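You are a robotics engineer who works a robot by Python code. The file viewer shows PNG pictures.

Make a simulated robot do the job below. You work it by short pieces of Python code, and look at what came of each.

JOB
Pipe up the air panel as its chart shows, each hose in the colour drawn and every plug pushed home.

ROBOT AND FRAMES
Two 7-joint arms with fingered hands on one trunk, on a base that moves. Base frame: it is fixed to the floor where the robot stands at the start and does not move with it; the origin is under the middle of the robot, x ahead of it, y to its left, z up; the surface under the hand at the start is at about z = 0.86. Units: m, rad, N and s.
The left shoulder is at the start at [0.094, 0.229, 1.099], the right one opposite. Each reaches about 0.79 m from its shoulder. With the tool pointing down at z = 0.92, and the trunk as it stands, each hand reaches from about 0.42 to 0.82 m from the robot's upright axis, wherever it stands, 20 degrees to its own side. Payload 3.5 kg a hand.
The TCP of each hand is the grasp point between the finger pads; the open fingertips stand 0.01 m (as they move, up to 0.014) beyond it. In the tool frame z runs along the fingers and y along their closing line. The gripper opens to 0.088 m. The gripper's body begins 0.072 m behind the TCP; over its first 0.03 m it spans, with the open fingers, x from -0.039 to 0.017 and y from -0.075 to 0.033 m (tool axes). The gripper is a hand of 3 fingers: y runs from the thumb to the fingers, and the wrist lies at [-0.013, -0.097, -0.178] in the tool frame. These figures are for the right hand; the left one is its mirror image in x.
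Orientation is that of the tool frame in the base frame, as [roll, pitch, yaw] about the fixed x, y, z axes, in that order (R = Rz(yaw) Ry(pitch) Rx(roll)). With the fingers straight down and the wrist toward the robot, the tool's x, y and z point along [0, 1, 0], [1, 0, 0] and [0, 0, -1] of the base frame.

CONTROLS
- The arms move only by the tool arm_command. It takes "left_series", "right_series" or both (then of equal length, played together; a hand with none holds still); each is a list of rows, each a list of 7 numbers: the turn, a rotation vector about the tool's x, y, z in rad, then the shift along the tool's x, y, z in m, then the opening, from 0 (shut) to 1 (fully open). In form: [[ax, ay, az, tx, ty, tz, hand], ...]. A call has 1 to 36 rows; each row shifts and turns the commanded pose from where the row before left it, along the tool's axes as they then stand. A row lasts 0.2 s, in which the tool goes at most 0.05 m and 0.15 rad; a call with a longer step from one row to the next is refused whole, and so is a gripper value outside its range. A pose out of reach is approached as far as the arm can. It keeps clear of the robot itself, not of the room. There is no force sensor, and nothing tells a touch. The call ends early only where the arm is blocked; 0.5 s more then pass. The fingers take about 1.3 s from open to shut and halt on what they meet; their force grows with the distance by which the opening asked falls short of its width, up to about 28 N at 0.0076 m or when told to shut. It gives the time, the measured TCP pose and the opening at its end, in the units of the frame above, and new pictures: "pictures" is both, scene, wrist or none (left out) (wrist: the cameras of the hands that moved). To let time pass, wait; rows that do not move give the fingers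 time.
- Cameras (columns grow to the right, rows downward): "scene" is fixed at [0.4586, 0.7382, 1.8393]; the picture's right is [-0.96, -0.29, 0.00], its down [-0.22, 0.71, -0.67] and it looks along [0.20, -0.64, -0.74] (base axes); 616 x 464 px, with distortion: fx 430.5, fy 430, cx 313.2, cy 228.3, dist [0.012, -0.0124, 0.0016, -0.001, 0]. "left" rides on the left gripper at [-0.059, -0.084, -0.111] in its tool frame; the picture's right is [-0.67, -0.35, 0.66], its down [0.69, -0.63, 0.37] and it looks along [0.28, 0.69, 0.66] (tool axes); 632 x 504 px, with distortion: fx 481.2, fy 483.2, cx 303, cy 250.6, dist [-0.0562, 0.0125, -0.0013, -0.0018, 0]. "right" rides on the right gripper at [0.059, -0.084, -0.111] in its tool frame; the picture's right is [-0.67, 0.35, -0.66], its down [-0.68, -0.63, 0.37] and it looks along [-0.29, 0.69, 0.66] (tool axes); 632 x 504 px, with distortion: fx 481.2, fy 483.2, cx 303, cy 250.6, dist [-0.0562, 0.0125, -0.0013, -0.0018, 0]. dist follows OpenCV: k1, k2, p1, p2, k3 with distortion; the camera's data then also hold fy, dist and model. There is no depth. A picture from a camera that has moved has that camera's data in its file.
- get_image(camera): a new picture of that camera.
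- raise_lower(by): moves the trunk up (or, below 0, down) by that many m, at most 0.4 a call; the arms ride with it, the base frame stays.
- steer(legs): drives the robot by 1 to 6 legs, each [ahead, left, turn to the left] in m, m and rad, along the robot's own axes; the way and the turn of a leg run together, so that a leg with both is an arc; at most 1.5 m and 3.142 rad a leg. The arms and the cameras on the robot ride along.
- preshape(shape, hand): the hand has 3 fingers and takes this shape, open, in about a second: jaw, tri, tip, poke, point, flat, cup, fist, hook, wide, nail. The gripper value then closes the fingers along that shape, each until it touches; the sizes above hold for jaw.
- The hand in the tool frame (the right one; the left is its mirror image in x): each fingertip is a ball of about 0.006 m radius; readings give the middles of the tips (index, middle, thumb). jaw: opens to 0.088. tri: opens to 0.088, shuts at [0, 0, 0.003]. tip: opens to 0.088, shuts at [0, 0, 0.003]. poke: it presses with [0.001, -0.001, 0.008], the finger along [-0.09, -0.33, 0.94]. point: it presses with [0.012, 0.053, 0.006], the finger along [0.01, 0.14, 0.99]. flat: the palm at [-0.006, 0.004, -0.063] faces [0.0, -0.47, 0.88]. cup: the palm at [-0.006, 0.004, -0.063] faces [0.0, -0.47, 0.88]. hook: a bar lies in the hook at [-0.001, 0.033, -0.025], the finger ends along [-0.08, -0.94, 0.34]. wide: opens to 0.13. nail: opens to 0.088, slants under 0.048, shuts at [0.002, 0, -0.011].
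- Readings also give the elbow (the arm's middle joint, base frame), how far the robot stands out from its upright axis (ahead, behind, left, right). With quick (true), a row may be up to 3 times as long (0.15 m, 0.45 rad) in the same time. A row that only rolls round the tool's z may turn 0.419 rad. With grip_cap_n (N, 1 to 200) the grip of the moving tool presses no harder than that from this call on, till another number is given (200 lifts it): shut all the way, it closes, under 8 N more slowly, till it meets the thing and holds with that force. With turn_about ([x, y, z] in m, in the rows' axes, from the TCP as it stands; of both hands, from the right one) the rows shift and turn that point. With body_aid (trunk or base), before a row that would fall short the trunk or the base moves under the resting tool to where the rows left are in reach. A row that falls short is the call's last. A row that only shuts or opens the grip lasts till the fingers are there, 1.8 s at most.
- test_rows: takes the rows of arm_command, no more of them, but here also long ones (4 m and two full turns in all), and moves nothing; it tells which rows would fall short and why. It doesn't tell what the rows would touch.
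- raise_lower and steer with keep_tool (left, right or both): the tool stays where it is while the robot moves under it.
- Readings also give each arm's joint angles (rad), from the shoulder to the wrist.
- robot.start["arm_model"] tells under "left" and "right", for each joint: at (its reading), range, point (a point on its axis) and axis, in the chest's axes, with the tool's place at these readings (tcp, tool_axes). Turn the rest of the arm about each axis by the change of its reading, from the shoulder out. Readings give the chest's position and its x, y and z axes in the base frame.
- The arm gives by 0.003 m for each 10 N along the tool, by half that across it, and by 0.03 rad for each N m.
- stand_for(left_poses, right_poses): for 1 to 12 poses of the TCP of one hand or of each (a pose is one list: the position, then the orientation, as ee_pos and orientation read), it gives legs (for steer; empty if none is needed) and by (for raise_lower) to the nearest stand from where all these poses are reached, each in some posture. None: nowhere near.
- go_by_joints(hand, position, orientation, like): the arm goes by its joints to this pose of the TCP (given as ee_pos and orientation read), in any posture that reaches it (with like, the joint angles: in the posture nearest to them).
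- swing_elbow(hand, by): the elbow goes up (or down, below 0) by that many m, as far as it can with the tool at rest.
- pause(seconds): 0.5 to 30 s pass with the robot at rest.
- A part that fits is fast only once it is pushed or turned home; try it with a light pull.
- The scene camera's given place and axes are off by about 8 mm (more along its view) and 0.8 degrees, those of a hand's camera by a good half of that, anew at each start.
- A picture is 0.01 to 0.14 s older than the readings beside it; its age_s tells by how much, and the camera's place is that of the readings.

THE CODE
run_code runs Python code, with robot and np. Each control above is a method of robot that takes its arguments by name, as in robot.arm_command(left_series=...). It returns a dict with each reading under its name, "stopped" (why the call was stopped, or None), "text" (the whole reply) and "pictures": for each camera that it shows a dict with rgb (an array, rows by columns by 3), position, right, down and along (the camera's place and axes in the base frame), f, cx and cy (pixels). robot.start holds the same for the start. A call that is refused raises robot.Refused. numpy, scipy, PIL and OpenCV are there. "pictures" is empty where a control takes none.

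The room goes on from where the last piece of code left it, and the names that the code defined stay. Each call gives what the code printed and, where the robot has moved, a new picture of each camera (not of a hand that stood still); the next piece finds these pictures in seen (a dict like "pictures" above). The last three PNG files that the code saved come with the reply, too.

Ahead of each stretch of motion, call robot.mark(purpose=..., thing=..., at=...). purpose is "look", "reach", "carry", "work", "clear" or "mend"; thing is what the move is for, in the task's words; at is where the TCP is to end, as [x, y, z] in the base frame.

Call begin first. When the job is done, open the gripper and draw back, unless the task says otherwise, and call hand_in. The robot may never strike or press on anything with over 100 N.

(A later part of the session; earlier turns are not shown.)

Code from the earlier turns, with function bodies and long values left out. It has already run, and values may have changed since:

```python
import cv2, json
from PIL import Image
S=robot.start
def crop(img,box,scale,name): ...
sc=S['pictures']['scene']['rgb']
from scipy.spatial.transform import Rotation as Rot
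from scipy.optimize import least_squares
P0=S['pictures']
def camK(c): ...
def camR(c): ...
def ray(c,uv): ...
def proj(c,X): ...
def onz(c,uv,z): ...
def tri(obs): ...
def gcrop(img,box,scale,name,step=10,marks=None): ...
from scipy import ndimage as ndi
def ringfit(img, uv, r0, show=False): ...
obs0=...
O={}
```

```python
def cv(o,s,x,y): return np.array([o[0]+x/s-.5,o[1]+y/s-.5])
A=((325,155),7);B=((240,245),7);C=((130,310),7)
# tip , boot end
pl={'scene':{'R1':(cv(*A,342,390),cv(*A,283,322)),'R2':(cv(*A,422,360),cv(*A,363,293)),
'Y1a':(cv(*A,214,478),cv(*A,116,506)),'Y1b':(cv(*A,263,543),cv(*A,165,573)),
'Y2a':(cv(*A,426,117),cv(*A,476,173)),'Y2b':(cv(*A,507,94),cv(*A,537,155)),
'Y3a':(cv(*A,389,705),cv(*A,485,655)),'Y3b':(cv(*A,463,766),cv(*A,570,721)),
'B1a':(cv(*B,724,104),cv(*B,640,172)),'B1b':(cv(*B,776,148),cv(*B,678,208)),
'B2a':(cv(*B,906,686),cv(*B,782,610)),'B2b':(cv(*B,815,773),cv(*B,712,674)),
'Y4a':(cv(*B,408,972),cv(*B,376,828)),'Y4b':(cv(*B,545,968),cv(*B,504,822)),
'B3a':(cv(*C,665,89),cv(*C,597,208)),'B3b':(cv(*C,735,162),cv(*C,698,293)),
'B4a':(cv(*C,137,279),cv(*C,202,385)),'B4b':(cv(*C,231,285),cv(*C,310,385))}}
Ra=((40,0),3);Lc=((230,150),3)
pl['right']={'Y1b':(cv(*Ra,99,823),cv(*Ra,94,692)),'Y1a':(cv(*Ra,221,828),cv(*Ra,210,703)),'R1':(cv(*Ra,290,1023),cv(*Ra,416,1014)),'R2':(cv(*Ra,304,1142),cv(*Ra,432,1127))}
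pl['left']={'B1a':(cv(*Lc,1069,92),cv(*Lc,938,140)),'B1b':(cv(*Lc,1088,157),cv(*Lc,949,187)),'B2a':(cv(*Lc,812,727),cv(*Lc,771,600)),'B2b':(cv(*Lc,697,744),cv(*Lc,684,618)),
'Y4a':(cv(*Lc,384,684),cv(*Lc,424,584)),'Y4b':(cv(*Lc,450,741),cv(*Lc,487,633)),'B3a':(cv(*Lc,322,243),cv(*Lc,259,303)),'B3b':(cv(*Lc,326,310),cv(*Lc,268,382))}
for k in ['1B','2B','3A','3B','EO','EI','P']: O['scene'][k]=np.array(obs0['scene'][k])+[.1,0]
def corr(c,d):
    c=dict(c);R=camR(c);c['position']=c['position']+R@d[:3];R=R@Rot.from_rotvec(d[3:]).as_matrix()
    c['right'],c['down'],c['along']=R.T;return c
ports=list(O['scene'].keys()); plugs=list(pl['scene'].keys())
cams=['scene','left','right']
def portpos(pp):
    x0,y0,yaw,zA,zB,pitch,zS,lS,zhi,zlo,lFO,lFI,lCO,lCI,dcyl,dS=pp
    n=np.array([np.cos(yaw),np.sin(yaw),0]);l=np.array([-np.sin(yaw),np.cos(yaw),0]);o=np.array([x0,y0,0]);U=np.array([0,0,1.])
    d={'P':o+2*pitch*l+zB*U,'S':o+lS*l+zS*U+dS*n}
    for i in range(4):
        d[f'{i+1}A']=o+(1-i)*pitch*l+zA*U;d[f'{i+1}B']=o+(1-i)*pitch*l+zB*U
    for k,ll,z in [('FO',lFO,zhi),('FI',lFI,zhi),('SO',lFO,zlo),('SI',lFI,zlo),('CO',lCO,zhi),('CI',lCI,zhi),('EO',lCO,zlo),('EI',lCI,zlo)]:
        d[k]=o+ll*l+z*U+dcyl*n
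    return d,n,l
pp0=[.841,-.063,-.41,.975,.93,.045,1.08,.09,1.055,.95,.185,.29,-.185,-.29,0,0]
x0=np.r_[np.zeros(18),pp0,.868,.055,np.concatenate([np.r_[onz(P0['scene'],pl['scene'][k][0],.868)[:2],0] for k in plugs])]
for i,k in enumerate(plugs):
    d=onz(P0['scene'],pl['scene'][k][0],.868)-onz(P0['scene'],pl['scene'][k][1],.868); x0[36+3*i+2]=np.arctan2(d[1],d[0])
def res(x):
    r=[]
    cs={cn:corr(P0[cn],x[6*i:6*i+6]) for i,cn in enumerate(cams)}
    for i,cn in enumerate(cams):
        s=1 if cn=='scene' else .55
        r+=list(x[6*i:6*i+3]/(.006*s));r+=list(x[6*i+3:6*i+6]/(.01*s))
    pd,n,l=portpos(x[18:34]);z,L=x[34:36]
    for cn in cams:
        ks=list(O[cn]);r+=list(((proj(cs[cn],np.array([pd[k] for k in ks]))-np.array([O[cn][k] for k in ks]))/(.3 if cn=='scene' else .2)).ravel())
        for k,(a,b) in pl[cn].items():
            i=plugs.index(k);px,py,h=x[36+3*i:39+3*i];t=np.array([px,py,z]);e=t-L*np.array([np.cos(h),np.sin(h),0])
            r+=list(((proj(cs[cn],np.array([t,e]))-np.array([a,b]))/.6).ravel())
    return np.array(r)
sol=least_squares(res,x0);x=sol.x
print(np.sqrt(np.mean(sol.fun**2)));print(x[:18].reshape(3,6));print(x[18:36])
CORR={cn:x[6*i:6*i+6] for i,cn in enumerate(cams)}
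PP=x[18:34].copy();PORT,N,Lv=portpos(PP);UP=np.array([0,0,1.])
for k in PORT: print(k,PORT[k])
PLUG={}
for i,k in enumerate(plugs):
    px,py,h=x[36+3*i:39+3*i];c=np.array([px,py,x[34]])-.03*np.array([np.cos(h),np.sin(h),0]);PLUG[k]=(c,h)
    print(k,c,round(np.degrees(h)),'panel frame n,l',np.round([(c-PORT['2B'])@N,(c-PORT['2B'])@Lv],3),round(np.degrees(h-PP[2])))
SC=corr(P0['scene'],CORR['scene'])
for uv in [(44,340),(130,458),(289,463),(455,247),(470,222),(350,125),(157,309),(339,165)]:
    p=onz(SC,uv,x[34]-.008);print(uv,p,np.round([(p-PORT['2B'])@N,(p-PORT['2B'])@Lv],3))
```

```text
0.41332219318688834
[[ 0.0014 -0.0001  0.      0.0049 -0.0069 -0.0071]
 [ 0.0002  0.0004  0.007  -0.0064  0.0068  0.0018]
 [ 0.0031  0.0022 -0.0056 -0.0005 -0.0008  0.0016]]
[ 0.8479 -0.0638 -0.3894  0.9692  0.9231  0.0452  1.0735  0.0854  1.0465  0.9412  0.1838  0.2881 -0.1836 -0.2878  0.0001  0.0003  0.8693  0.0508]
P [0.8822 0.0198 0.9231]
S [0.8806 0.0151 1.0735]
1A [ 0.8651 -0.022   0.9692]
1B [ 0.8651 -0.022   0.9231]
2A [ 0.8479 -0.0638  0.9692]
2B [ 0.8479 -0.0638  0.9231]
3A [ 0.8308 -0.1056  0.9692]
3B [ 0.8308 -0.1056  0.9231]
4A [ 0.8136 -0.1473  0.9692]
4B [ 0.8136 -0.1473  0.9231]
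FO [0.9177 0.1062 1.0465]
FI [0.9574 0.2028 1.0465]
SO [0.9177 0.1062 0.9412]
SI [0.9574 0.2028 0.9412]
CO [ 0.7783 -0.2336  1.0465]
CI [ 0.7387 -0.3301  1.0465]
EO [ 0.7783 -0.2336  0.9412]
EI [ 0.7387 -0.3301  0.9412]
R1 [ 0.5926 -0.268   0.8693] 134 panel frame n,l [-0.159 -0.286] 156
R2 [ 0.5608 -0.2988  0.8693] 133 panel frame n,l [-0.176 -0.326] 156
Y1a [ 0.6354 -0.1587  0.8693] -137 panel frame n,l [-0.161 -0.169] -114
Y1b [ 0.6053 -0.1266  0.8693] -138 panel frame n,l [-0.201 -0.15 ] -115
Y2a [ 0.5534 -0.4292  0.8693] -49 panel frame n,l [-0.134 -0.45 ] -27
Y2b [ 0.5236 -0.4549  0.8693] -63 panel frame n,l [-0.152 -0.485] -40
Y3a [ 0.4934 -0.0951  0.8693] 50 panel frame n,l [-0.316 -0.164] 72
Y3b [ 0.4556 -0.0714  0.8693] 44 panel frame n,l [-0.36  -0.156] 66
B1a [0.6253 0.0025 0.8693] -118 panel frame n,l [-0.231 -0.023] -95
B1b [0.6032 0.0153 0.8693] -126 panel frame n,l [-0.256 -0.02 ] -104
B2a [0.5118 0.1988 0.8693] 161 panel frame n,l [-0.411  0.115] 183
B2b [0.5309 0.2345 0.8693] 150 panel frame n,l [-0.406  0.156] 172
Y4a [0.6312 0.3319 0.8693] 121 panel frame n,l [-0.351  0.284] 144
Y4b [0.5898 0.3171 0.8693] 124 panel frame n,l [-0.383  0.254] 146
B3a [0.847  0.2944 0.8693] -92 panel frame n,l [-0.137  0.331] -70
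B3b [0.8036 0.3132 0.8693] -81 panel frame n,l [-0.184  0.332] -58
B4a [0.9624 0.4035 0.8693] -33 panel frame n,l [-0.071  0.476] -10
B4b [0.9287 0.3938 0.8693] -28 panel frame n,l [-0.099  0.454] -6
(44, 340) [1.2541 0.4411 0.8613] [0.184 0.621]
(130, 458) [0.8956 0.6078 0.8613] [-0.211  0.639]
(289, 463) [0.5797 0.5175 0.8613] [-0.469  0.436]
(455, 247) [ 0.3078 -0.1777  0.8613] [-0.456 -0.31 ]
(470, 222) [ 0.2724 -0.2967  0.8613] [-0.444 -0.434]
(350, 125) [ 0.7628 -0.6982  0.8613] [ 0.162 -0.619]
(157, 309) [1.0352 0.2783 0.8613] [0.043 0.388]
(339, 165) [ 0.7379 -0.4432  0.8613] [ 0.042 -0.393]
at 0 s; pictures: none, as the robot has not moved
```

```python
AM=S['arm_model']
def rodr(a,t):
    K=np.array([[0,-a[2],a[1]],[a[2],0,-a[0]],[-a[1],a[0],0]]);return np.eye(3)+np.sin(t)*K+(1-np.cos(t))*K@K
ARM={}
for h in AM:
    m=AM[h];ax=np.array(m['axis']);ax/=np.linalg.norm(ax,axis=1)[:,None]
    Rt=np.array(m['tool_axes']).T;u,s,vt=np.linalg.svd(Rt)
    ARM[h]=dict(at=np.array(m['at']),rng=np.array(m['range']),pt=np.array(m['point']),ax=ax,tcp=np.array(m['tcp']),R=u@vt)
def fk(h,q):
    m=ARM[h];R=np.eye(3);t=np.zeros(3);pts=[];axs=[]
    for i in range(7):
        p=R@m['pt'][i]+t;a=R@m['ax'][i];pts.append(p);axs.append(a)
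        Ri=rodr(a,q[i]-m['at'][i]);R=Ri@R;t=Ri@(t-p)+p
    return R@m['tcp']+t,R@m['R'],np.array(pts),np.array(axs)
def rvec(R): return cv2.Rodrigues(R)[0].ravel()
def ik(h,p,R,q0,it=60,marg=.08):
    q=np.array(q0,float);lo=ARM[h]['rng'][:,0]+marg;hi=ARM[h]['rng'][:,1]-marg
    for _ in range(it):
        pp,RR,pts,axs=fk(h,q);e=np.r_[p-pp,.25*rvec(R@RR.T)]
        if np.linalg.norm(e)<5e-4: return q,True
        J=np.r_[np.cross(axs,pp-pts).T,.25*axs.T]
        W=np.ones(7)
        for k in range(2):
            dq=W*(J.T@np.linalg.solve((J*W)@J.T+4e-4*np.eye(6),e))
            bad=((q<=lo+1e-6)&(dq<0))|((q>=hi-1e-6)&(dq>0))
            if not bad.any(): break
            W[bad]=0
        dq*=min(1,.4/np.abs(dq).max());q=np.clip(q+dq,lo,hi)
    return q,False
Rc=np.array(S['chest axes']).T;pc=np.array(S['chest position'])
for h in ARM:
    p,R,pts,axs=fk(h,ARM[h]['at']);print(h,pc+Rc@p);print(pts@Rc.T+pc);print('in tool',(pts-p)@R,axs@R)
def graspR(h,fam,a,th,roll=0):
    # tool orientation with plug axis along a (world), fingers leaning th toward the pin, rolled about the plug axis
    sg=(-1 if fam=='A' else 1)*(1 if h=='right' else -1)
    u=UP-a*(a@UP);u/=np.linalg.norm(u);u=rodr(a,roll)@u
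    z=a*np.sin(th)-u*np.cos(th);x=sg*(a*np.cos(th)+u*np.sin(th));y=np.cross(z,x)
    return np.array([x,y,z]).T
def hv(t): return np.array([np.cos(t),np.sin(t),0])
def rpy(R): return Rot.from_matrix(R).as_euler('xyz')
def Rof(o): return Rot.from_euler('xyz',o).as_matrix()
for by in (0,):
  for k in ['R1','Y1a','Y3a']:
    for fam in 'AB':
        c,hd=PLUG[k];R=graspR('right',fam,hv(hd),np.radians(30))
        print(k,fam,robot.stand_for(right_poses=[list(c)+list(rpy(R))]))
```

```text
left [0.3711 0.155  1.3208]
[[0.0796 0.1737 1.0636]
 [0.0938 0.2295 1.0986]
 [0.1248 0.2846 1.1632]
 [0.2037 0.3901 1.3301]
 [0.2332 0.3297 1.3987]
 [0.2736 0.1677 1.4982]
 [0.3069 0.1677 1.4544]]
in tool [[ 0.0191 -0.2924  0.2561]
 [ 0.0749 -0.2781  0.2212]
 [ 0.1299 -0.2468  0.1566]
 [ 0.2351 -0.1673 -0.0102]
 [ 0.1747 -0.1376 -0.0786]
 [ 0.0126 -0.0969 -0.1778]
 [ 0.0127 -0.0638 -0.1338]] [[-0.955  -0.0706  0.288 ]
 [-0.0839 -0.8672 -0.4908]
 [-0.6083 -0.3455  0.7146]
 [-0.0264  0.9086  0.4168]
 [ 0.8341 -0.2097  0.5102]
 [ 0.3077 -0.9474  0.0876]
 [-0.     -0.6018 -0.7986]]
right [ 0.4145 -0.2078  1.2664]
[[ 0.0796 -0.1724  1.0637]
 [ 0.099  -0.2291  1.0944]
 [ 0.1348 -0.2965  1.1427]
 [ 0.2286 -0.4348  1.2743]
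 [ 0.2662 -0.3777  1.3417]
 [ 0.3173 -0.2207  1.4442]
 [ 0.3505 -0.2207  1.4002]]
in tool [[ 0.0358 -0.3351  0.2022]
 [-0.021  -0.3158  0.1715]
 [-0.0884 -0.28    0.1232]
 [-0.2268 -0.186  -0.0082]
 [-0.1698 -0.1483 -0.0755]
 [-0.0127 -0.0969 -0.1779]
 [-0.0128 -0.0638 -0.1339]] [[-0.9554  0.0688 -0.2872]
 [-0.1726  0.6591  0.732 ]
 [-0.7471  0.3967 -0.5334]
 [-0.0694 -0.8445 -0.531 ]
 [ 0.808   0.2646 -0.5264]
 [ 0.2362  0.9664 -0.1019]
 [-0.      0.6018  0.7986]]
R1 A {'stopped': None, 'text': 'legs: [[0.15, 0.0, 0.0]]\nby: 0.0', 'legs': [[0.15, 0.0, 0.0]], 'by': 0.0, 'pictures': {}}
R1 B {'stopped': None, 'text': 'legs: [[0.075, 0.0, 0.0]]\nby: 0.0', 'legs': [[0.075, 0.0, 0.0]], 'by': 0.0, 'pictures': {}}
Y1a A {'stopped': None, 'text': 'legs: [[0.075, 0.075, 0.0]]\nby: 0.0', 'legs': [[0.075, 0.075, 0.0]], 'by': 0.0, 'pictures': {}}
Y1a B {'stopped': None, 'text': 'legs: [[0.225, 0.0, 0.0]]\nby: 0.0', 'legs': [[0.225, 0.0, 0.0]], 'by': 0.0, 'pictures': {}}
Y3a A {'stopped': None, 'text': 'legs: []\nby: 0.0', 'legs': [], 'by': 0.0, 'pictures': {}}
Y3a B {'stopped': None, 'text': 'legs: []\nby: 0.0', 'legs': [], 'by': 0.0, 'pictures': {}}
at 0 s; pictures: scene
```

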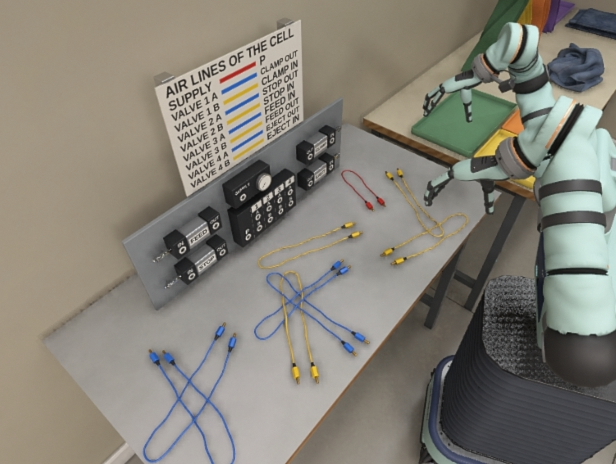

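```python
import time
rng=np.random.default_rng(0)
def okpost(h,q,Rc_,pc_):
    p,R,pts,axs=fk(h,q);W=pts@Rc_.T+pc_;s=1 if h=='left' else -1
    el=W[3];wr=W[5]
    if np.hypot(el[0]-pc_[0]+.03,el[1])<.22: return False
    if np.hypot(wr[0]-pc_[0]+.03,wr[1])<.22: return False
    if el[2]<.95: return False
    return True
SEEDS={h:[ARM[h]['at']]+[np.array([a,b,c,1.3,d,e,f]) for a,b,c,d,e,f in [(1,.8,-.5,0,1,0),(1,.8,-.5,1.5,-1.5,1),(1,.8,-.5,-1.5,1.5,-1),(1.5,1.2,-1,2,-2,2),(1.5,1.2,-1,-1,2,-2),(1,.5,0,0,-1,0)]] for h in ARM}
def feas(h,p,R,dz=0,seeds=None):
    pc_=pc+[0,0,dz];out=[]
    for q0 in (seeds or SEEDS[h]):
        q,ok=ik(h,Rc.T@(p-pc_),Rc.T@R,q0,it=30)
        if ok and okpost(h,q,Rc,pc_): return q
    return None
t=time.time()
for dz in (0,.2):
  for fam in 'AB':
    print('dz',dz,fam,' headings -180..150 step 30')
    for xx in (.35,.5,.62):
        print(xx,end='  ')
        for yy in (-.35,-.15,.05):
            print(''.join('#' if feas('right',np.array([xx,yy,.87]),graspR('right',fam,hv(np.radians(a)),np.radians(25)),dz) is not None else '.' for a in range(-180,180,30)),end='  ')
        print()
print(time.time()-t)
```

```text
dz 0 A  headings -180..150 step 30
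0.35  ##....######  ###.....####  ############  
0.5  ############  ############  .##########.  
0.62  ########....  .########...  ...#####....  
dz 0 B  headings -180..150 step 30
0.35  #####....###  ######.....#  ########..##  
0.5  ############  ############  ##...#######  
0.62  ....#######.  .....#######  ......######  
dz 0.2 A  headings -180..150 step 30
0.35  ############  ############  ############  
0.5  ############  ############  ..#######...  
0.62  .######.....  ..######....  ....####....  
dz 0.2 B  headings -180..150 step 30
0.35  ############  ############  ########.###  
0.5  #.##########  ##.#########  #.....######  
0.62  .....######.  .....######.  .......####.  
25.71497392654419
at 0 s; pictures: none, as the robot has not moved
```

```python
gcrop(sc,(400,200,616,464),4,'a.png')
for z in (.6,.7,.8,.9):
    print(z,onz(SC,(489,280),z),onz(SC,(484,343),z))
for z in (.1,.2,.3):
    print(z,onz(SC,(440,361),z),onz(SC,(424,440),z))
for dz in (0,):
  for fam in 'AB':
   for th in (30,):
    print('dz',dz,fam,th,' roll -90..90 step 30')
    for xx,zz in ((.66,.93),(.72,.93),(.72,1.06)):
        print(xx,zz,end='  ')
        for yy in (-.4,-.25,-.1,.05):
            print(''.join('#' if feas('right',np.array([xx,yy,zz]),graspR('right',fam,hv(0),np.radians(th),np.radians(a)),dz) is not None else '.' for a in range(-90,91,30)),end='  ')
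        print()
```

```text
0.6 [ 0.1401 -0.3035  0.6   ] [ 0.1455 -0.0476  0.6   ]
0.7 [ 0.1657 -0.2195  0.7   ] [0.1707 0.0158 0.7   ]
0.8 [ 0.1913 -0.1355  0.8   ] [0.1958 0.0791 0.8   ]
0.9 [ 0.2169 -0.0515  0.9   ] [0.221  0.1425 0.9   ]
0.1 [ 0.1948 -0.2201  0.1   ] [0.2166 0.1175 0.1   ]
0.2 [ 0.2099 -0.1651  0.2   ] [0.2305 0.1532 0.2   ]
0.3 [ 0.2249 -0.11    0.3   ] [0.2443 0.1889 0.3   ]
dz 0 A 30  roll -90..90 step 30
0.66 0.93  #####..  ######.  ######.  ..####.  
0.72 0.93  ###....  #####..  .#####.  ...###.  
0.72 1.06  ###....  #######  ..#####  ...####  
dz 0 B 30  roll -90..90 step 30
0.66 0.93  #######  ..#####  #######  ....###  
0.72 0.93  ######.  #######  ...####  .....##  
0.72 1.06  ######.  #######  ...####  .....##
at 0 s; pictures: a.png
```

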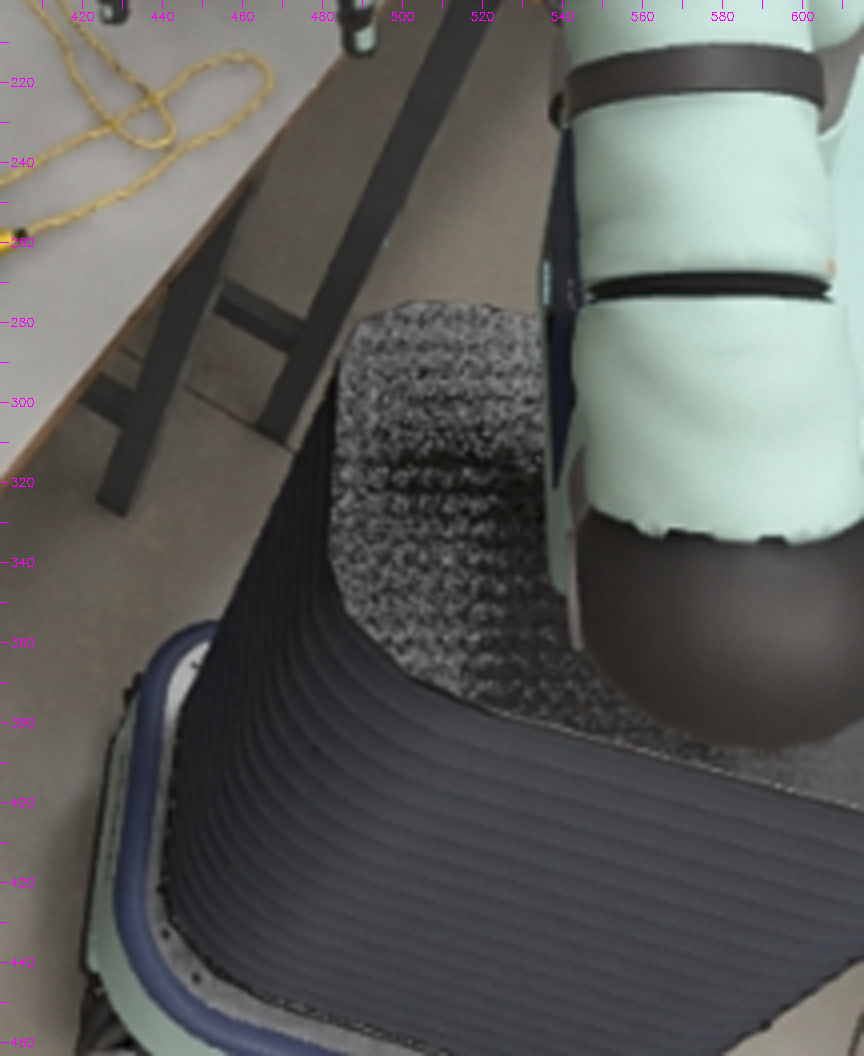

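```python
ZT=.8613
def pf(p): p=np.array(p);d=p-PORT['2B'];return np.stack([d@N,d@Lv,p[...,2]],-1)
def wf(n,l,z): o=PORT['2B'];return np.array([o[0],o[1],0])+n*N+l*Lv+z*UP
LC=corr(P0['left'],CORR['left']);RC=corr(P0['right'],CORR['right'])
for uv in [cv(*Lc,700,806),cv(*Lc,1200,701)]: print('edge L',pf(onz(LC,uv,ZT)))
for uv in [cv(*B,703,1045),cv(*B,1010,658),cv(*A,722,905),cv(*A,1080,458)]: print('edge S',pf(onz(SC,uv,ZT)))
def ortho(c,n0=-.52,n1=.06,l0=-.66,l1=.66,res=.001,z=ZT+.004):
    ns=np.arange(n1,n0,-res);ls=np.arange(l1,l0,-res)
    nn,ll=np.meshgrid(ns,ls,indexing='ij');o=PORT['2B']
    X=np.array([o[0],o[1],z])+nn[...,None]*N+ll[...,None]*Lv
    Xc=(X-c['position'])@camR(c);zc=np.where(Xc[...,2]>.02,Xc[...,2],np.nan)
    a=Xc[...,0]/zc;b=Xc[...,1]/zc;r2=a*a+b*b;k1,k2,p1,p2,_=c['dist'];f=1+k1*r2+k2*r2*r2
    u=c['f']*(a*f+2*p1*a*b+p2*(r2+2*a*a))+c['cx'];v=c['fy']*(b*f+p1*(r2+2*b*b)+2*p2*a*b)+c['cy']
    u[~(r2<1.2)]=-9;v[~(r2<1.2)]=-9
    im=cv2.remap(c['rgb'],u.astype('f'),v.astype('f'),cv2.INTER_CUBIC)
    st=.1 if res>.0006 else .02
    for l in np.arange(np.ceil(l0/st)*st,l1,st):
        X_=int((l1-l)/res);cv2.line(im,(X_,0),(X_,8),(255,0,255),1);cv2.putText(im,f'{l:.2f}',(X_-14,20),0,.35,(255,0,255),1)
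    for n in np.arange(np.ceil(n0/st)*st,n1,st):
        Y=int((n1-n)/res);cv2.line(im,(0,Y),(8,Y),(255,0,255),1);cv2.putText(im,f'{n:.2f}',(10,Y+4),0,.35,(255,0,255),1)
    return im
Image.fromarray(ortho(SC)).save('a.png')
```

```text
edge L [-0.4571  0.1674  0.8613]
edge L [-0.4625 -0.0107  0.8613]
edge S [-0.462   0.2562  0.8613]
edge S [-0.4613  0.0762  0.8613]
edge S [-0.4614 -0.1408  0.8613]
edge S [-0.4611 -0.46    0.8613]
at 0 s; pictures: a.png
```

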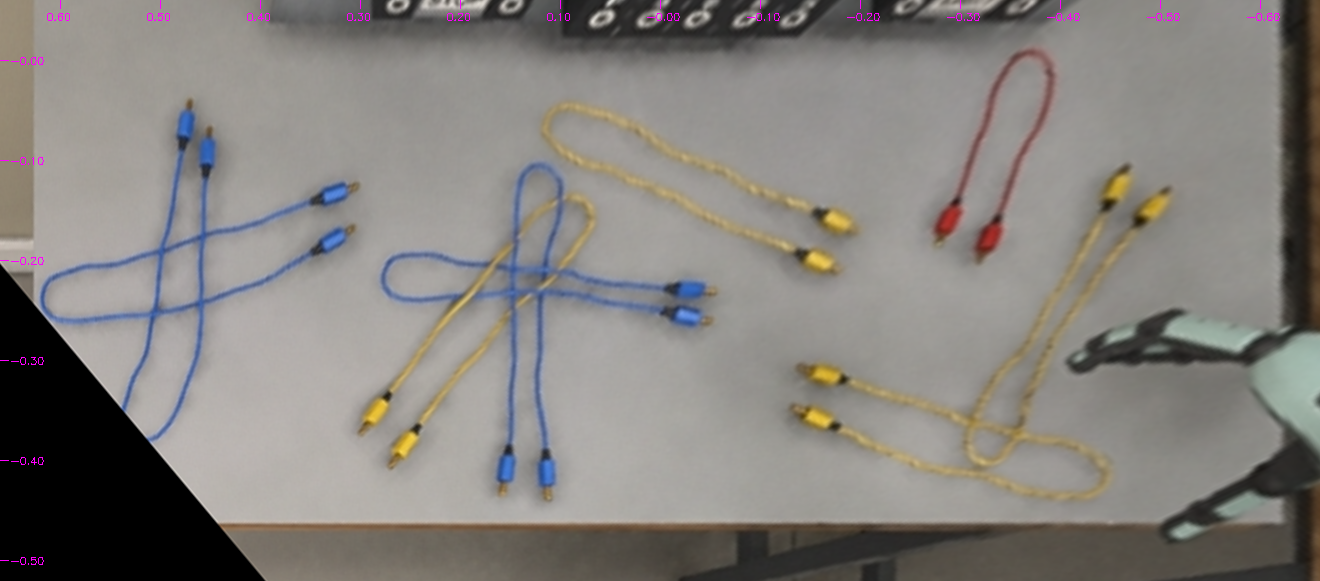

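```python
YAW=PP[2];TH=np.radians(30)
def chest_at(n,l,hd,dz=0):
    Rz=rodr(UP,hd);return Rz@Rc,wf(n,l,0)+Rz@(pc+[0,0,dz])
def sols(h,p,R,ch,ns=25):
    Rc_,pc_=ch;out=[];r=ARM[h]['rng']
    for i in range(ns):
        q0=np.r_[rng.uniform([.3,.2,-1.5,.5],[2.2,1.5,.5,2]),rng.uniform(-2.6,2.6,3)]
        q,ok=ik(h,Rc_.T@(p-pc_),Rc_.T@R,q0,it=30)
        if ok and okpost(h,q,Rc,pc): out.append(q)
    return out
ch=chest_at(-.705,0,YAW)
t=time.time()
for k,h in [('Y1a','right'),('Y2b','right'),('Y3a','right'),('Y3a','left'),('R1','right'),('B1a','right'),('B2a','right'),('B2a','left'),('Y4a','left'),('B3a','left'),('B4a','left')]:
    c,hd=PLUG[k];s=sols(h,c,graspR(h,'A',hv(hd),TH),ch,14)
    print(k,h,len(s));
    for q in sorted(s,key=lambda q:q[5])[::max(1,len(s)//3)]: print('    ',np.round(q,1))
for k,h in [('4B','right'),('1B','right'),('P','right'),('S','right'),('CI','right'),('EO','right'),('3B','left'),('SI','left')]:
    s=sols(h,PORT[k]-.016*N,graspR(h,'A',N,TH),ch,14)
    print(k,h,len(s));
    for q in sorted(s,key=lambda q:q[5])[::max(1,len(s)//3)]: print('    ',np.round(q,1))
print(time.time()-t)
```

```text
Y1a right 6
     [ 1.6  0.7 -1.3  1.7  2.1 -2.8  2.7]
     [ 2.1  0.7 -1.9  1.7 -2.5  2.  -2.1]
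     [ 1.9  0.7 -1.8  1.7 -2.7  2.1 -2.2]
Y2b right 6
     [ 0.7  1.8 -0.7  1.7  2.  -0.5 -0.8]
     [-0.8  2.2  0.4  1.6 -0.3  0.3  1.3]
     [-1.1  2.1  0.8  1.6 -0.7  0.3  1.7]
Y3a right 3
     [ 1.3  1.4 -1.2  2.  -1.2  1.5  0.5]
     [ 1.   1.2 -0.7  2.  -1.5  1.7  0.5]
     [ 2.3 -0.3  2.4  2.   0.3  2.5 -2.1]
Y3a left 3
     [ 1.9 -0.1 -1.4  1.5  1.9 -2.4  2.4]
     [ 2.  -0.1 -1.5  1.5  1.9 -2.3  2.3]
     [ 2.1 -0.1 -1.6  1.5  1.9 -2.2  2.3]
R1 right 9
     [ 1.7 -0.1  1.5  0.9 -0.7 -2.8  2.4]
     [ 1.9 -0.1  1.9  0.9 -1.4 -2.4  2.2]
     [ 1.9  0.7 -2.2  0.9 -2.   2.5 -2. ]
B1a right 4
     [ 1.8  0.4 -1.4  1.8  2.1 -2.7  2.7]
     [ 1.8  0.4 -1.4  1.8  2.1 -2.7  2.7]
     [ 2.7 -0.  -2.4  1.8 -1.5  1.  -1.7]
     [ 2.5  0.2 -2.2  1.8 -1.9  1.4 -1.7]
B2a right 5
     [ 2.1 -0.1 -1.7  1.2 -1.8  2.5 -1.2]
     [ 2.1 -0.1 -1.6  1.2 -1.8  2.5 -1.2]
     [ 2.  -0.1 -1.5  1.2 -2.1  2.7 -1.2]
     [ 2.  -0.1 -1.5  1.2 -2.1  2.7 -1.3]
     [ 2.  -0.1 -1.5  1.2 -2.1  2.7 -1.3]
B2a left 3
     [ 1.7  0.7 -1.4  2.1 -2.2  2.7 -1. ]
     [ 1.7  0.7 -1.4  2.1 -2.2  2.7 -1. ]
     [ 1.6  0.7 -1.4  2.1 -2.3  2.7 -1. ]
Y4a left 2
     [ 2.5  0.9 -2.5  2.4  2.1 -1.6  2.8]
     [ 2.   1.2 -1.9  2.4 -2.6  2.4 -1.7]
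B3a left 9
     [ 1.7  1.  -1.8  0.7 -2.8 -2.3 -2.2]
     [ 1.8  1.  -2.2  0.7 -1.   2.2 -0.8]
     [ 1.5  1.  -1.2  0.7 -1.9  2.5 -0.7]
B4a left 13
     [ 1.4  0.8  0.9  0.3  1.2 -2.3 -1.6]
     [ 1.3  1.  -0.6  0.3  2.6 -2.  -1.7]
     [ 1.5  1.1 -1.9  0.3 -0.7  1.8  0. ]
     [ 1.3  1.  -0.5  0.3 -2.   2.   0.1]
4B right 11
     [ 1.4  0.7 -0.6  1.2  1.7 -1.4 -0.7]
     [ 1.9  0.9 -1.7  1.3 -1.1  0.7  1.7]
     [ 1.3  0.6 -0.6  1.2 -2.2  1.4  1.6]
     [ 1.5 -0.2  1.   1.2  2.3  2.2  0.5]
1B right 13
     [ 1.4 -0.2  0.4  1.   0.8 -1.8 -0.9]
     [ 1.6  0.4 -0.8  1.   1.6 -1.2 -0.6]
     [ 2.3  0.4 -2.4  1.   0.2  0.5  1.2]
     [ 1.5 -0.2  0.5  1.   2.7  1.8  1.1]
P right 13
     [ 1.5 -0.1  0.   0.9  1.  -1.6 -0.8]
     [ 2.3  0.2 -2.5  0.9 -2.6 -0.6 -1.6]
     [ 2.3  0.2 -2.5  0.9  0.3  0.6  1.3]
     [ 1.5  0.2 -0.5  0.9 -2.5  1.3  1.7]
S right 13
     [ 1.9  0.2 -0.3  0.7  1.5 -1.6 -0.6]
     [ 2.4  0.3 -2.5  0.7 -2.6 -0.9 -1.2]
     [ 1.8  0.1 -0.2  0.7 -2.8  1.6  1.6]
     [ 1.9 -0.1  0.5  0.7  2.8  1.8  1.3]
CI right 12
     [ 1.5  0.5  0.6  1.   1.6 -2.6 -0.7]
     [ 1.5  1.  -0.5  1.   2.2 -1.8 -0.9]
     [ 1.8  1.2 -1.2  1.  -1.4  1.4  1.2]
EO right 13
     [ 1.8 -0.1  1.6  1.3  0.3 -2.3 -1.5]
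     [ 2.   1.1 -1.8  1.2  2.8 -0.8 -1.4]
     [ 2.1  1.  -2.1  1.2 -0.4  0.7  1.2]
     [ 1.3  0.8 -0.4  1.2 -2.2  1.5  1.4]
3B left 13
     [ 1.4 -0.2  0.4  1.   0.8 -1.8 -0.9]
     [ 1.6  0.5 -1.   1.   1.7 -1.1 -0.6]
     [ 2.2  0.4 -2.2  1.  -0.2  0.5  1.5]
     [ 1.5 -0.3  0.7  1.   2.6  1.8  1. ]
SI left 14
     [ 1.6  0.1  1.2  1.1  0.9 -2.5 -1.2]
     [ 1.3  1.  -0.6  1.1  2.2 -1.5 -1.1]
     [ 2.1  1.1 -2.4  1.1 -2.7 -1.  -1.9]
     [ 1.9  1.2 -1.9  1.1 -0.6  1.   1. ]
2.586760997772217
at 0 s; pictures: none, as the robot has not moved
```

```python
tgt=wf(-.705,0,0)[:2];turn=YAW
v=rodr(UP,-turn/2)[:2,:2]@tgt/(np.sin(turn/2)/(turn/2))
print(tgt,v)
robot.mark(purpose='reach',thing='yellow hose in front of the air panel',at=list(wf(-.705+.418,-.208,1.265)))
r=robot.steer(legs=[[float(v[0]),float(v[1]),float(turn)]]);print(r['text']);ST=r
```

```text
[0.1957 0.2038] [0.1535 0.2394]
time: 2.6
left_ee_pos: [0.5978, 0.2032, 1.3207]
left_orientation: [3.14, 0.0, 1.185]
left_opening: 0.0878
left_shape: jaw
left_fingertips: [[-0.0052, 0.0487, 0.002], [0.0085, 0.0504, 0.0031], [0.0001, -0.0505, 0.0006]]
left_joint angles: [2.857, 1.246, -1.433, 1.642, 2.866, -2.36, 1.936]
left_elbow: [0.5325, 0.4868, 1.331]
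right_ee_pos: [0.5011, -0.1486, 1.2652]
right_orientation: [-3.141, -0.001, 1.183]
right_opening: 0.0875
right_shape: jaw
right_fingertips: [[0.0051, 0.0493, 0.0018], [-0.0089, 0.0501, 0.0031], [0.0005, -0.0508, 0.0009]]
right_joint angles: [2.52, 1.407, -1.204, 1.791, 2.69, -2.321, 1.847]
right_elbow: [0.241, -0.29, 1.2747]
trunk travel left (down, up): [-0.155, 0.3]
robot x, y, heading: [0.1915, 0.2034, -0.388]
stands out: [0.482, 0.242, 0.454, 0.503]
chest position: [0.2331, 0.186, 1.0723]
chest axes: [[0.8993, -0.3674, -0.2371], [0.3782, 0.9257, 0.0002], [0.2195, -0.0898, 0.9715]]
at 3 s; pictures: scene, right, left
```

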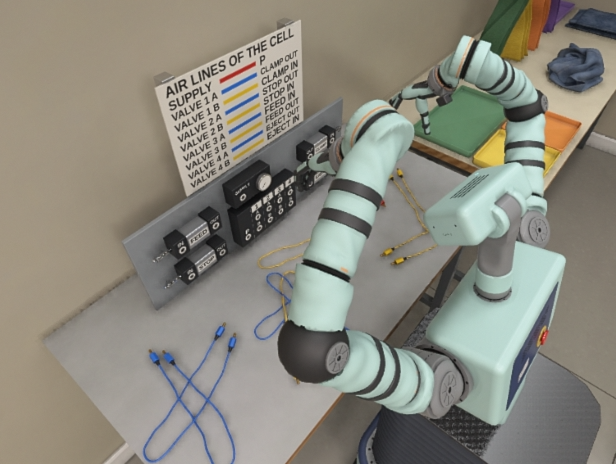

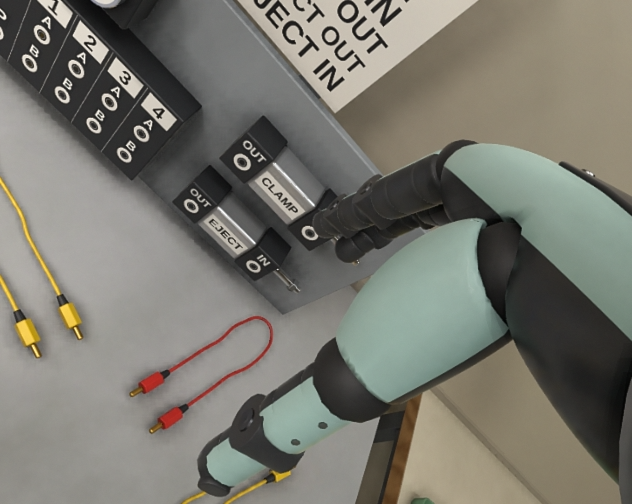

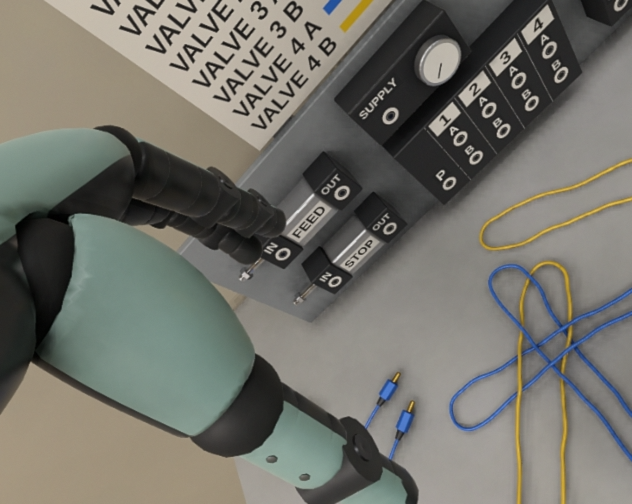

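```python
def projv(c,X):
    Xc=(X-c['position'])@camR(c);zc=np.where(Xc[...,2]>.01,Xc[...,2],np.nan)
    a=Xc[...,0]/zc;b=Xc[...,1]/zc;r2=a*a+b*b;k1,k2,p1,p2,_=c['dist'];f=1+k1*r2+k2*r2*r2
    u=c['f']*(a*f+2*p1*a*b+p2*(r2+2*a*a))+c['cx'];v=c['fy']*(b*f+p1*(r2+2*b*b)+2*p2*a*b)+c['cy']
    bad=~(r2<1.3);return np.stack([np.where(bad,-99,u),np.where(bad,-99,v)],-1)
def patch(c,o,e1,e2,half,res):
    s=np.arange(-half,half+res/2,res);X=o+s[None,:,None]*e1+s[:,None,None]*e2
    uv=projv(c,X).astype('f');return cv2.remap(c['rgb'],uv[...,0],uv[...,1],cv2.INTER_CUBIC),uv
def findport(c,p,search=.012,res=.00025):
    uv0=projv(c,p);H,W=c['rgb'].shape[:2]
    if not(8<uv0[0]<W-8 and 8<uv0[1]<H-8): return None
    d=p-c['position'];dist=np.linalg.norm(d);ca=d@N/dist
    if ca<.25: return None
    im,uv=patch(c,p,-Lv,-UP,.0115+search,res);g=im.astype('f').min(2)
    s=np.arange(-.0115,.0115+res/2,res);rr=np.hypot(s[None],s[:,None]);T=((rr<.0096)&(rr>.0055)).astype('f')
    T=ndi.gaussian_filter(T,max(1,.6*dist/481/res));M=(rr<=.0115).astype('f')
    m=cv2.matchTemplate(g,T,cv2.TM_CCOEFF_NORMED,mask=M);m=np.nan_to_num(m,nan=0,posinf=0,neginf=0)
    iy,ix=np.unravel_index(m.argmax(),m.shape)
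    if min(iy,ix)<1 or iy>=m.shape[0]-1 or ix>=m.shape[1]-1: return None
    sub=lambda a,b,c_:.5*(a-c_)/(a-2*b+c_)
    dx=(ix+sub(*m[iy,ix-1:ix+2])-(m.shape[1]-1)/2)*res;dy=(iy+sub(*m[iy-1:iy+2,ix])-(m.shape[0]-1)/2)*res
    q=p-Lv*dx-UP*dy
    e=projv(c,q+.0105*np.array([Lv,-Lv,UP,-UP]))
    if e.min()<0 or e[:,0].max()>W-1 or e[:,1].max()>H-1: return None
    return projv(c,q),float(m.max()),np.array([-dx,-dy])
VIEWS=[]
def cc(name,c): return corr(c,CORR[name])
def addview(name,c,thr=.9,search=.008,verbose=True,store=True):
    c2=cc(name,c);ob={};txt=[]
    for k in PORT:
        f=findport(c2,PORT[k],search)
        if f and f[1]>thr: ob[k]=f[0];txt.append(f'{k}({f[2][0]*1e3:.1f},{f[2][1]*1e3:.1f};{f[1]:.2f})')
    if verbose: print(name,'ports l,z offsets mm:',' '.join(txt))
    if ob and store: VIEWS.append(dict(name=name,cam=c,ob=ob))
    return ob
for n_ in ('left','right'):
    addview(n_,P0[n_],.8);addview(n_,seen[n_],.8)
addview('scene',P0['scene'],.7)
gcrop(seen['left']['rgb'],(320,0,600,250),4,'a.png')
gcrop(seen['right']['rgb'],(0,280,220,460),5,'b.png')
gcrop(seen['scene']['rgb'],(280,20,560,220),4,'c.png')
```

```text
left ports l,z offsets mm: P(0.1,-0.0;0.98) S(0.1,-0.1;0.99) 1A(0.1,-0.0;0.98) 1B(0.1,-0.1;0.98) 2A(0.0,-0.1;0.99) 2B(0.0,-0.1;0.98) 3A(0.1,-0.1;0.99) 3B(0.0,-0.1;0.98) 4B(-0.0,-0.2;0.98) FO(0.0,-0.0;0.99) FI(0.0,0.0;0.98) SO(0.1,-0.1;0.98) SI(0.1,-0.1;0.97)
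left ports l,z offsets mm: P(-3.4,2.0;0.98) S(-3.8,1.7;0.98) 1A(-3.5,1.7;0.98) 1B(-3.4,1.8;0.98) 2A(-3.5,1.5;0.98) 2B(-3.4,1.6;0.97) 3A(-3.6,1.3;0.98) 3B(-3.5,1.3;0.98) 4A(-3.7,1.1;0.98) 4B(-3.6,1.1;0.97) FO(-3.9,2.2;0.98) FI(-4.1,2.7;0.98) SO(-3.7,2.4;0.98) SI(-3.8,2.9;0.98)
right ports l,z offsets mm: P(-0.1,-0.1;0.98) 1A(-0.0,-0.1;0.97) 1B(-0.0,-0.1;0.98) 2A(0.0,-0.1;0.98) 2B(0.0,-0.0;0.98) 3A(-0.0,-0.1;0.98) 3B(0.0,-0.1;0.98) 4A(0.1,-0.1;0.97) 4B(0.0,0.0;0.98) CO(-0.0,-0.2;0.98) EO(-0.0,-0.1;0.98) EI(-0.0,-0.0;0.98)
right ports l,z offsets mm: 1A(-5.6,-1.3;0.97) 1B(-5.6,-1.2;0.98) 2A(-5.6,-1.3;0.98) 2B(-5.6,-1.2;0.98) 3A(-5.6,-1.3;0.97) 3B(-5.6,-1.2;0.97) 4A(-5.6,-1.3;0.98) 4B(-5.7,-1.3;0.98) CO(-5.8,-1.5;0.98) CI(-6.0,-1.8;0.91) EO(-5.7,-1.4;0.97) EI(-5.9,-1.5;0.98)
scene ports l,z offsets mm: P(-0.2,-0.2;0.88) S(-0.1,0.0;0.92) 1A(-0.1,-0.3;0.88) 1B(-0.3,-0.6;0.84) 2A(-0.1,-0.1;0.87) 2B(0.2,-0.6;0.84) 3A(-0.1,-0.4;0.83) 3B(-0.6,-0.8;0.85) 4A(0.1,-0.5;0.84) 4B(-0.4,-0.7;0.80) FO(-0.1,-0.1;0.92) FI(-0.3,0.1;0.95) SO(-0.5,-0.6;0.93) SI(-0.2,-0.3;0.92) CO(0.3,-0.5;0.78) CI(0.0,-0.1;0.84) EO(-0.2,-0.9;0.76) EI(-0.6,-1.0;0.71)
at 3 s; pictures: a.png, b.png, c.png
```

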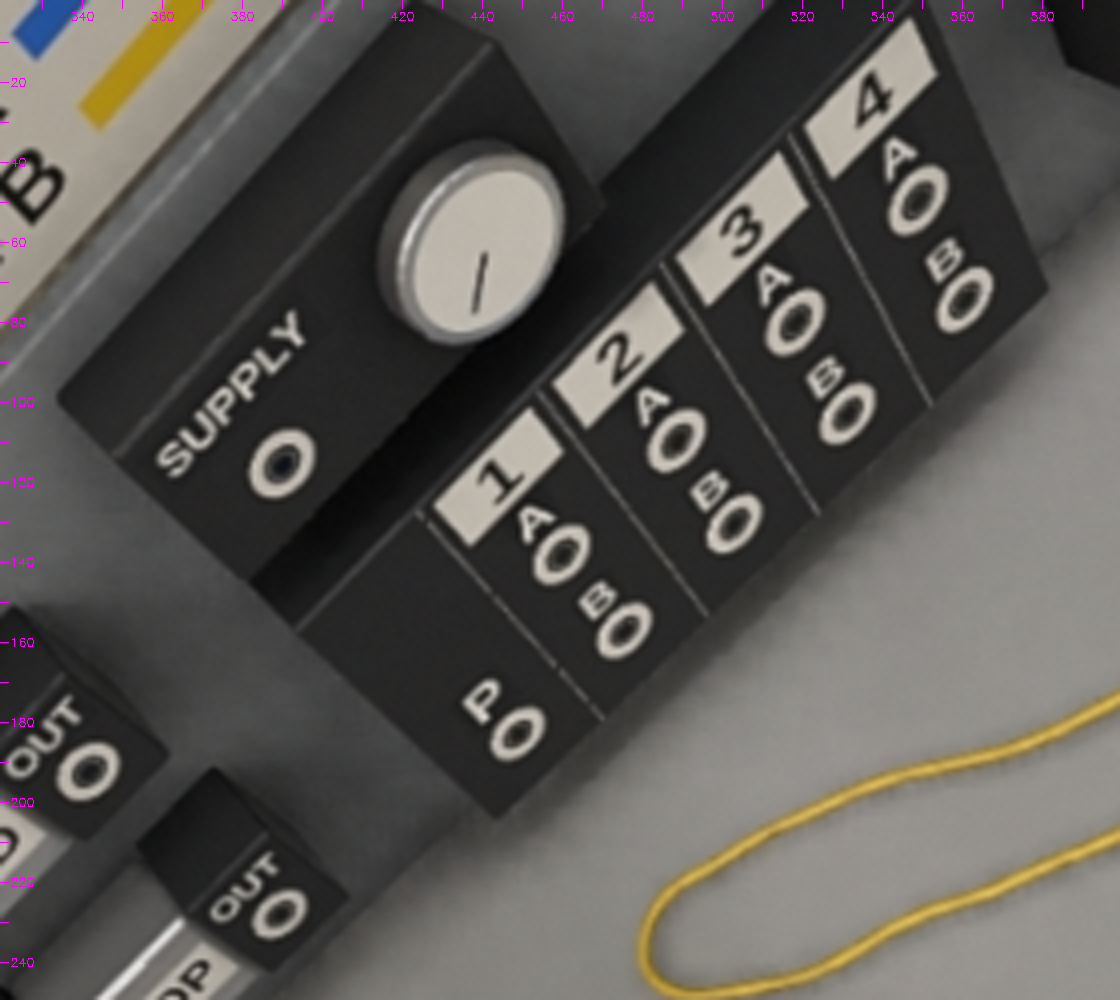

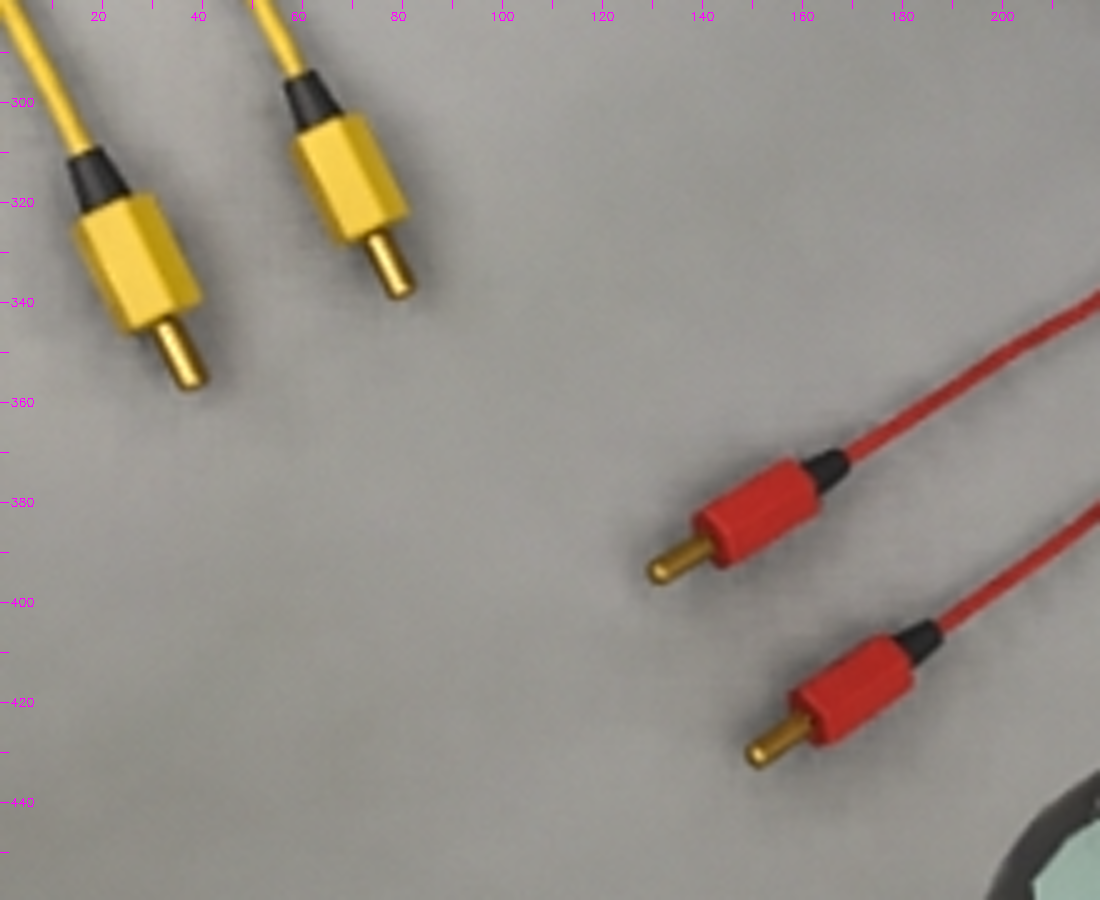

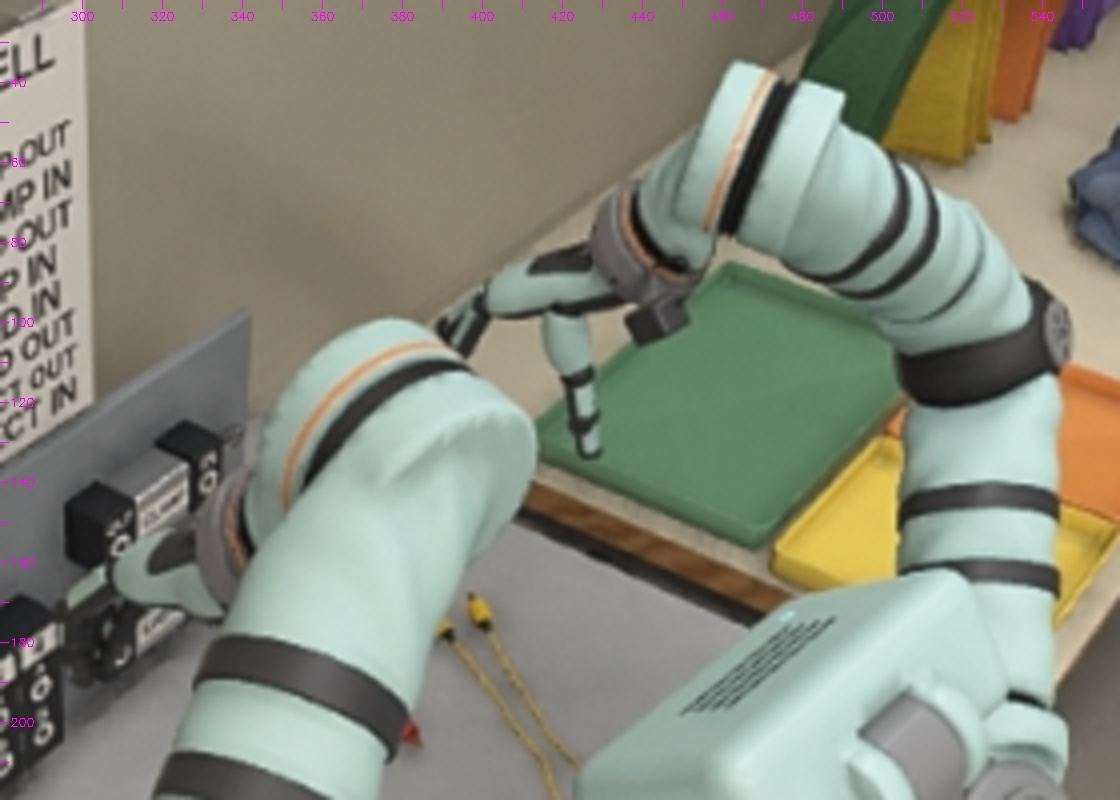

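```python
for i,v_ in enumerate(VIEWS): v_['pre']= (i in (0,2))
ODO=np.zeros(3)
def odo(c,o):
    c=dict(c);Rz=rodr(UP,o[2]);c['position']=Rz@c['position']+[o[0],o[1],0]
    for k in ('right','down','along'): c[k]=Rz@c[k]
    return c
def BA(sp=.0004,sr=.0008,spx=.15,verbose=True,so=1.):
    global CORR,PP,PORT,N,Lv,YAW,ODO,COV
    Ws=[]
    for v in VIEWS:
        ks=list(v['ob']);X=np.array([PORT[k] for k in ks]);c=cc(v['name'],v['cam']);u0=projv(c,X).ravel()
        Cv=np.eye(len(u0))*(spx*(2 if v['name']=='scene' else 1))**2
        if v['name']!='scene':
            for j in range(6):
                d=np.zeros(6);d[j]=sp if j<3 else sr;g=projv(corr(c,d),X).ravel()-u0;Cv+=np.outer(g,g)
        Ws.append(np.linalg.inv(np.linalg.cholesky(Cv)))
    def res(x):
        r=[]
        for i,cn in enumerate(cams):
            s=1 if cn=='scene' else .55
            r+=[x[6*i:6*i+3]/(.006*s),x[6*i+3:6*i+6]/(.01*s)]
        r.append(x[34:37]/(so*np.array([.003,.003,.004])))
        pd,n,l=portpos(x[18:34])
        for v,W in zip(VIEWS,Ws):
            i=cams.index(v['name']);c=odo(v['cam'],x[34:37]) if v.get('pre') else v['cam']
            c=corr(c,x[6*i:6*i+6]);ks=list(v['ob'])
            r.append(W@(projv(c,np.array([pd[k] for k in ks]))-np.array([v['ob'][k] for k in ks])).ravel())
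        return np.concatenate(r)
    x0=np.r_[np.concatenate([CORR[c] for c in cams]),PP,ODO]
    s=least_squares(res,x0,x_scale=.001,loss='soft_l1',f_scale=2.5);x=s.x
    COV=np.linalg.inv(s.jac.T@s.jac);sd=np.sqrt(np.diag(COV))
    CORR={cn:x[6*i:6*i+6] for i,cn in enumerate(cams)};PP=x[18:34].copy();ODO=x[34:37];PORT,N,Lv=portpos(PP);YAW=PP[2]
    if verbose:
        print('rms',np.sqrt(np.mean(s.fun**2)),'views',len(VIEWS));print(x[:18].reshape(3,6)*1e3);print('sd',sd[6:18].reshape(2,6)*1e3);print(PP);print('sd',sd[18:23]*1e3,'odo',ODO*1e3)
BA()
from scipy.spatial.transform import Slerp
CMD={h:(np.array(ST[h+'_ee_pos']),Rof(ST[h+'_orientation']),1.) for h in ARM}
def meas(h,st=None):
    st=st or ST;return np.array(st[h+'_ee_pos']),Rof(st[h+'_orientation'])
def chest(st=None):
    st=st or ST;Rr=np.array(st['chest axes']).T;u,s,vt=np.linalg.svd(Rr);return u@vt,np.array(st['chest position'])
def path(start,keys,vmax=.042,wmax=.135,blend=.35,ease=True):
    # smooth path from start through keys [(p,R,grip)], corners rounded; gives poses per row
    K=[start]+list(keys);P=[];Q=[];G=[]
    seg=[max(np.linalg.norm(b[0]-a[0])/vmax,np.linalg.norm(rvec(a[1].T@b[1]))/wmax,1e-3) for a,b in zip(K[:-1],K[1:])]
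    T=np.r_[0,np.cumsum(seg)];sl=Slerp(T,Rot.from_matrix([k[1] for k in K]))
    def at(t):
        t=min(max(t,0),T[-1]);return np.array([np.interp(t,T,[k[0][i] for k in K]) for i in range(3)]),sl(t).as_matrix(),np.interp(t,T,[k[2] for k in K])
    def mix(a,b,s): return a[0]*(1-s)+b[0]*s,a[1]@cv2.Rodrigues(rvec(a[1].T@b[1])*s)[0],a[2]*(1-s)+b[2]*s
    def sm(t):
        for i in range(1,len(K)-1):
            w=min(blend*min(seg[i-1],seg[i]),2.5)
            if abs(t-T[i])<w:
                s=(t-T[i]+w)/(2*w);a=at(T[i]-w);b=at(T[i]+w);return mix(mix(a,K[i],s),mix(K[i],b,s),s)
        return at(t)
    n=int(np.ceil(T[-1]+(1 if ease and T[-1]>.5 else 0)));w=np.ones(n)
    if ease and n>2: w[0]=.55;w[-1]=.45
    ts=np.cumsum(w)/w.sum()*T[-1]
    return [sm(t) for t in ts]
def torows(start,poses):
    rows=[];p,R=start[0],start[1]
    for p2,R2,g in poses:
        rows.append([float(v) for v in np.r_[rvec(R.T@R2),R.T@(p2-p),np.clip(g,0,1)]]);p,R=p2,R2
    return rows
def test(h,poses):
    rows=torows(CMD[h],poses)
    r=robot.test_rows(**{h+'_series':rows});return r
def run(h,poses,pictures='both',**kw):
    global ST
    for i in range(0,len(poses),36):
        ps=poses[i:i+36];rows=torows(CMD[h],ps)
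        r=robot.arm_command(**{h+'_series':rows},pictures=pictures if i+36>=len(poses) else None,**kw) if pictures and i+36>=len(poses) else robot.arm_command(**{h+'_series':rows},**kw)
        ST=r;CMD[h]=ps[-1]
        if r['stopped']: break
    p,R=meas(h);e=p-CMD[h][0]
    print(h,'t',r['time'],'rows',len(poses),'stopped',r['stopped'],'err n,l,z mm',np.round(np.array([e@N,e@Lv,e[2]])*1e3,1),'rot mrad',np.round(rvec(CMD[h][1].T@R)*1e3,1),'open',r[h+'_opening'],'q',np.round(r[h+'_joint angles'],2))
    if r['stopped']: print(r['text'])
    return r
c,hd=PLUG['Y2a'];Rg=graspR('right','A',hv(hd),TH)
ps=path(CMD['right'],[(c+[0,0,.07],Rg,.36)]);print(len(ps))
print(test('right',ps+path(ps[-1],[(c,Rg,.36)]))['text'])
```

```text
rms 0.3876547199185867 views 5
[[ 1.8637  0.5603  1.543   7.9879 -5.2052 -3.6705]
 [ 1.6362  1.5098  6.687  -4.4331  4.8831 -0.0425]
 [ 3.0999  0.2977 -7.6253 -1.7876 -0.1962  2.9679]]
sd [[2.3637 2.4053 3.1048 2.7928 2.0545 2.507 ]
 [2.5203 2.4761 3.2748 2.7684 2.1981 2.509 ]]
[ 0.846  -0.0676 -0.3923  0.9709  0.9249  0.0451  1.0748  0.0852  1.048   0.9429  0.1836  0.288  -0.1835 -0.2877  0.      0.0002]
sd [3.9559 2.9808 3.6078 4.7176 4.9952] odo [-1.3474 -2.6729 -1.9072]
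12
every row is in reach
right fingertips at the last pose, as now bent (base frame): [[0.587, -0.394, 0.866], [0.596, -0.403, 0.872], [0.515, -0.462, 0.87]]
at 3 s; pictures: scene
```

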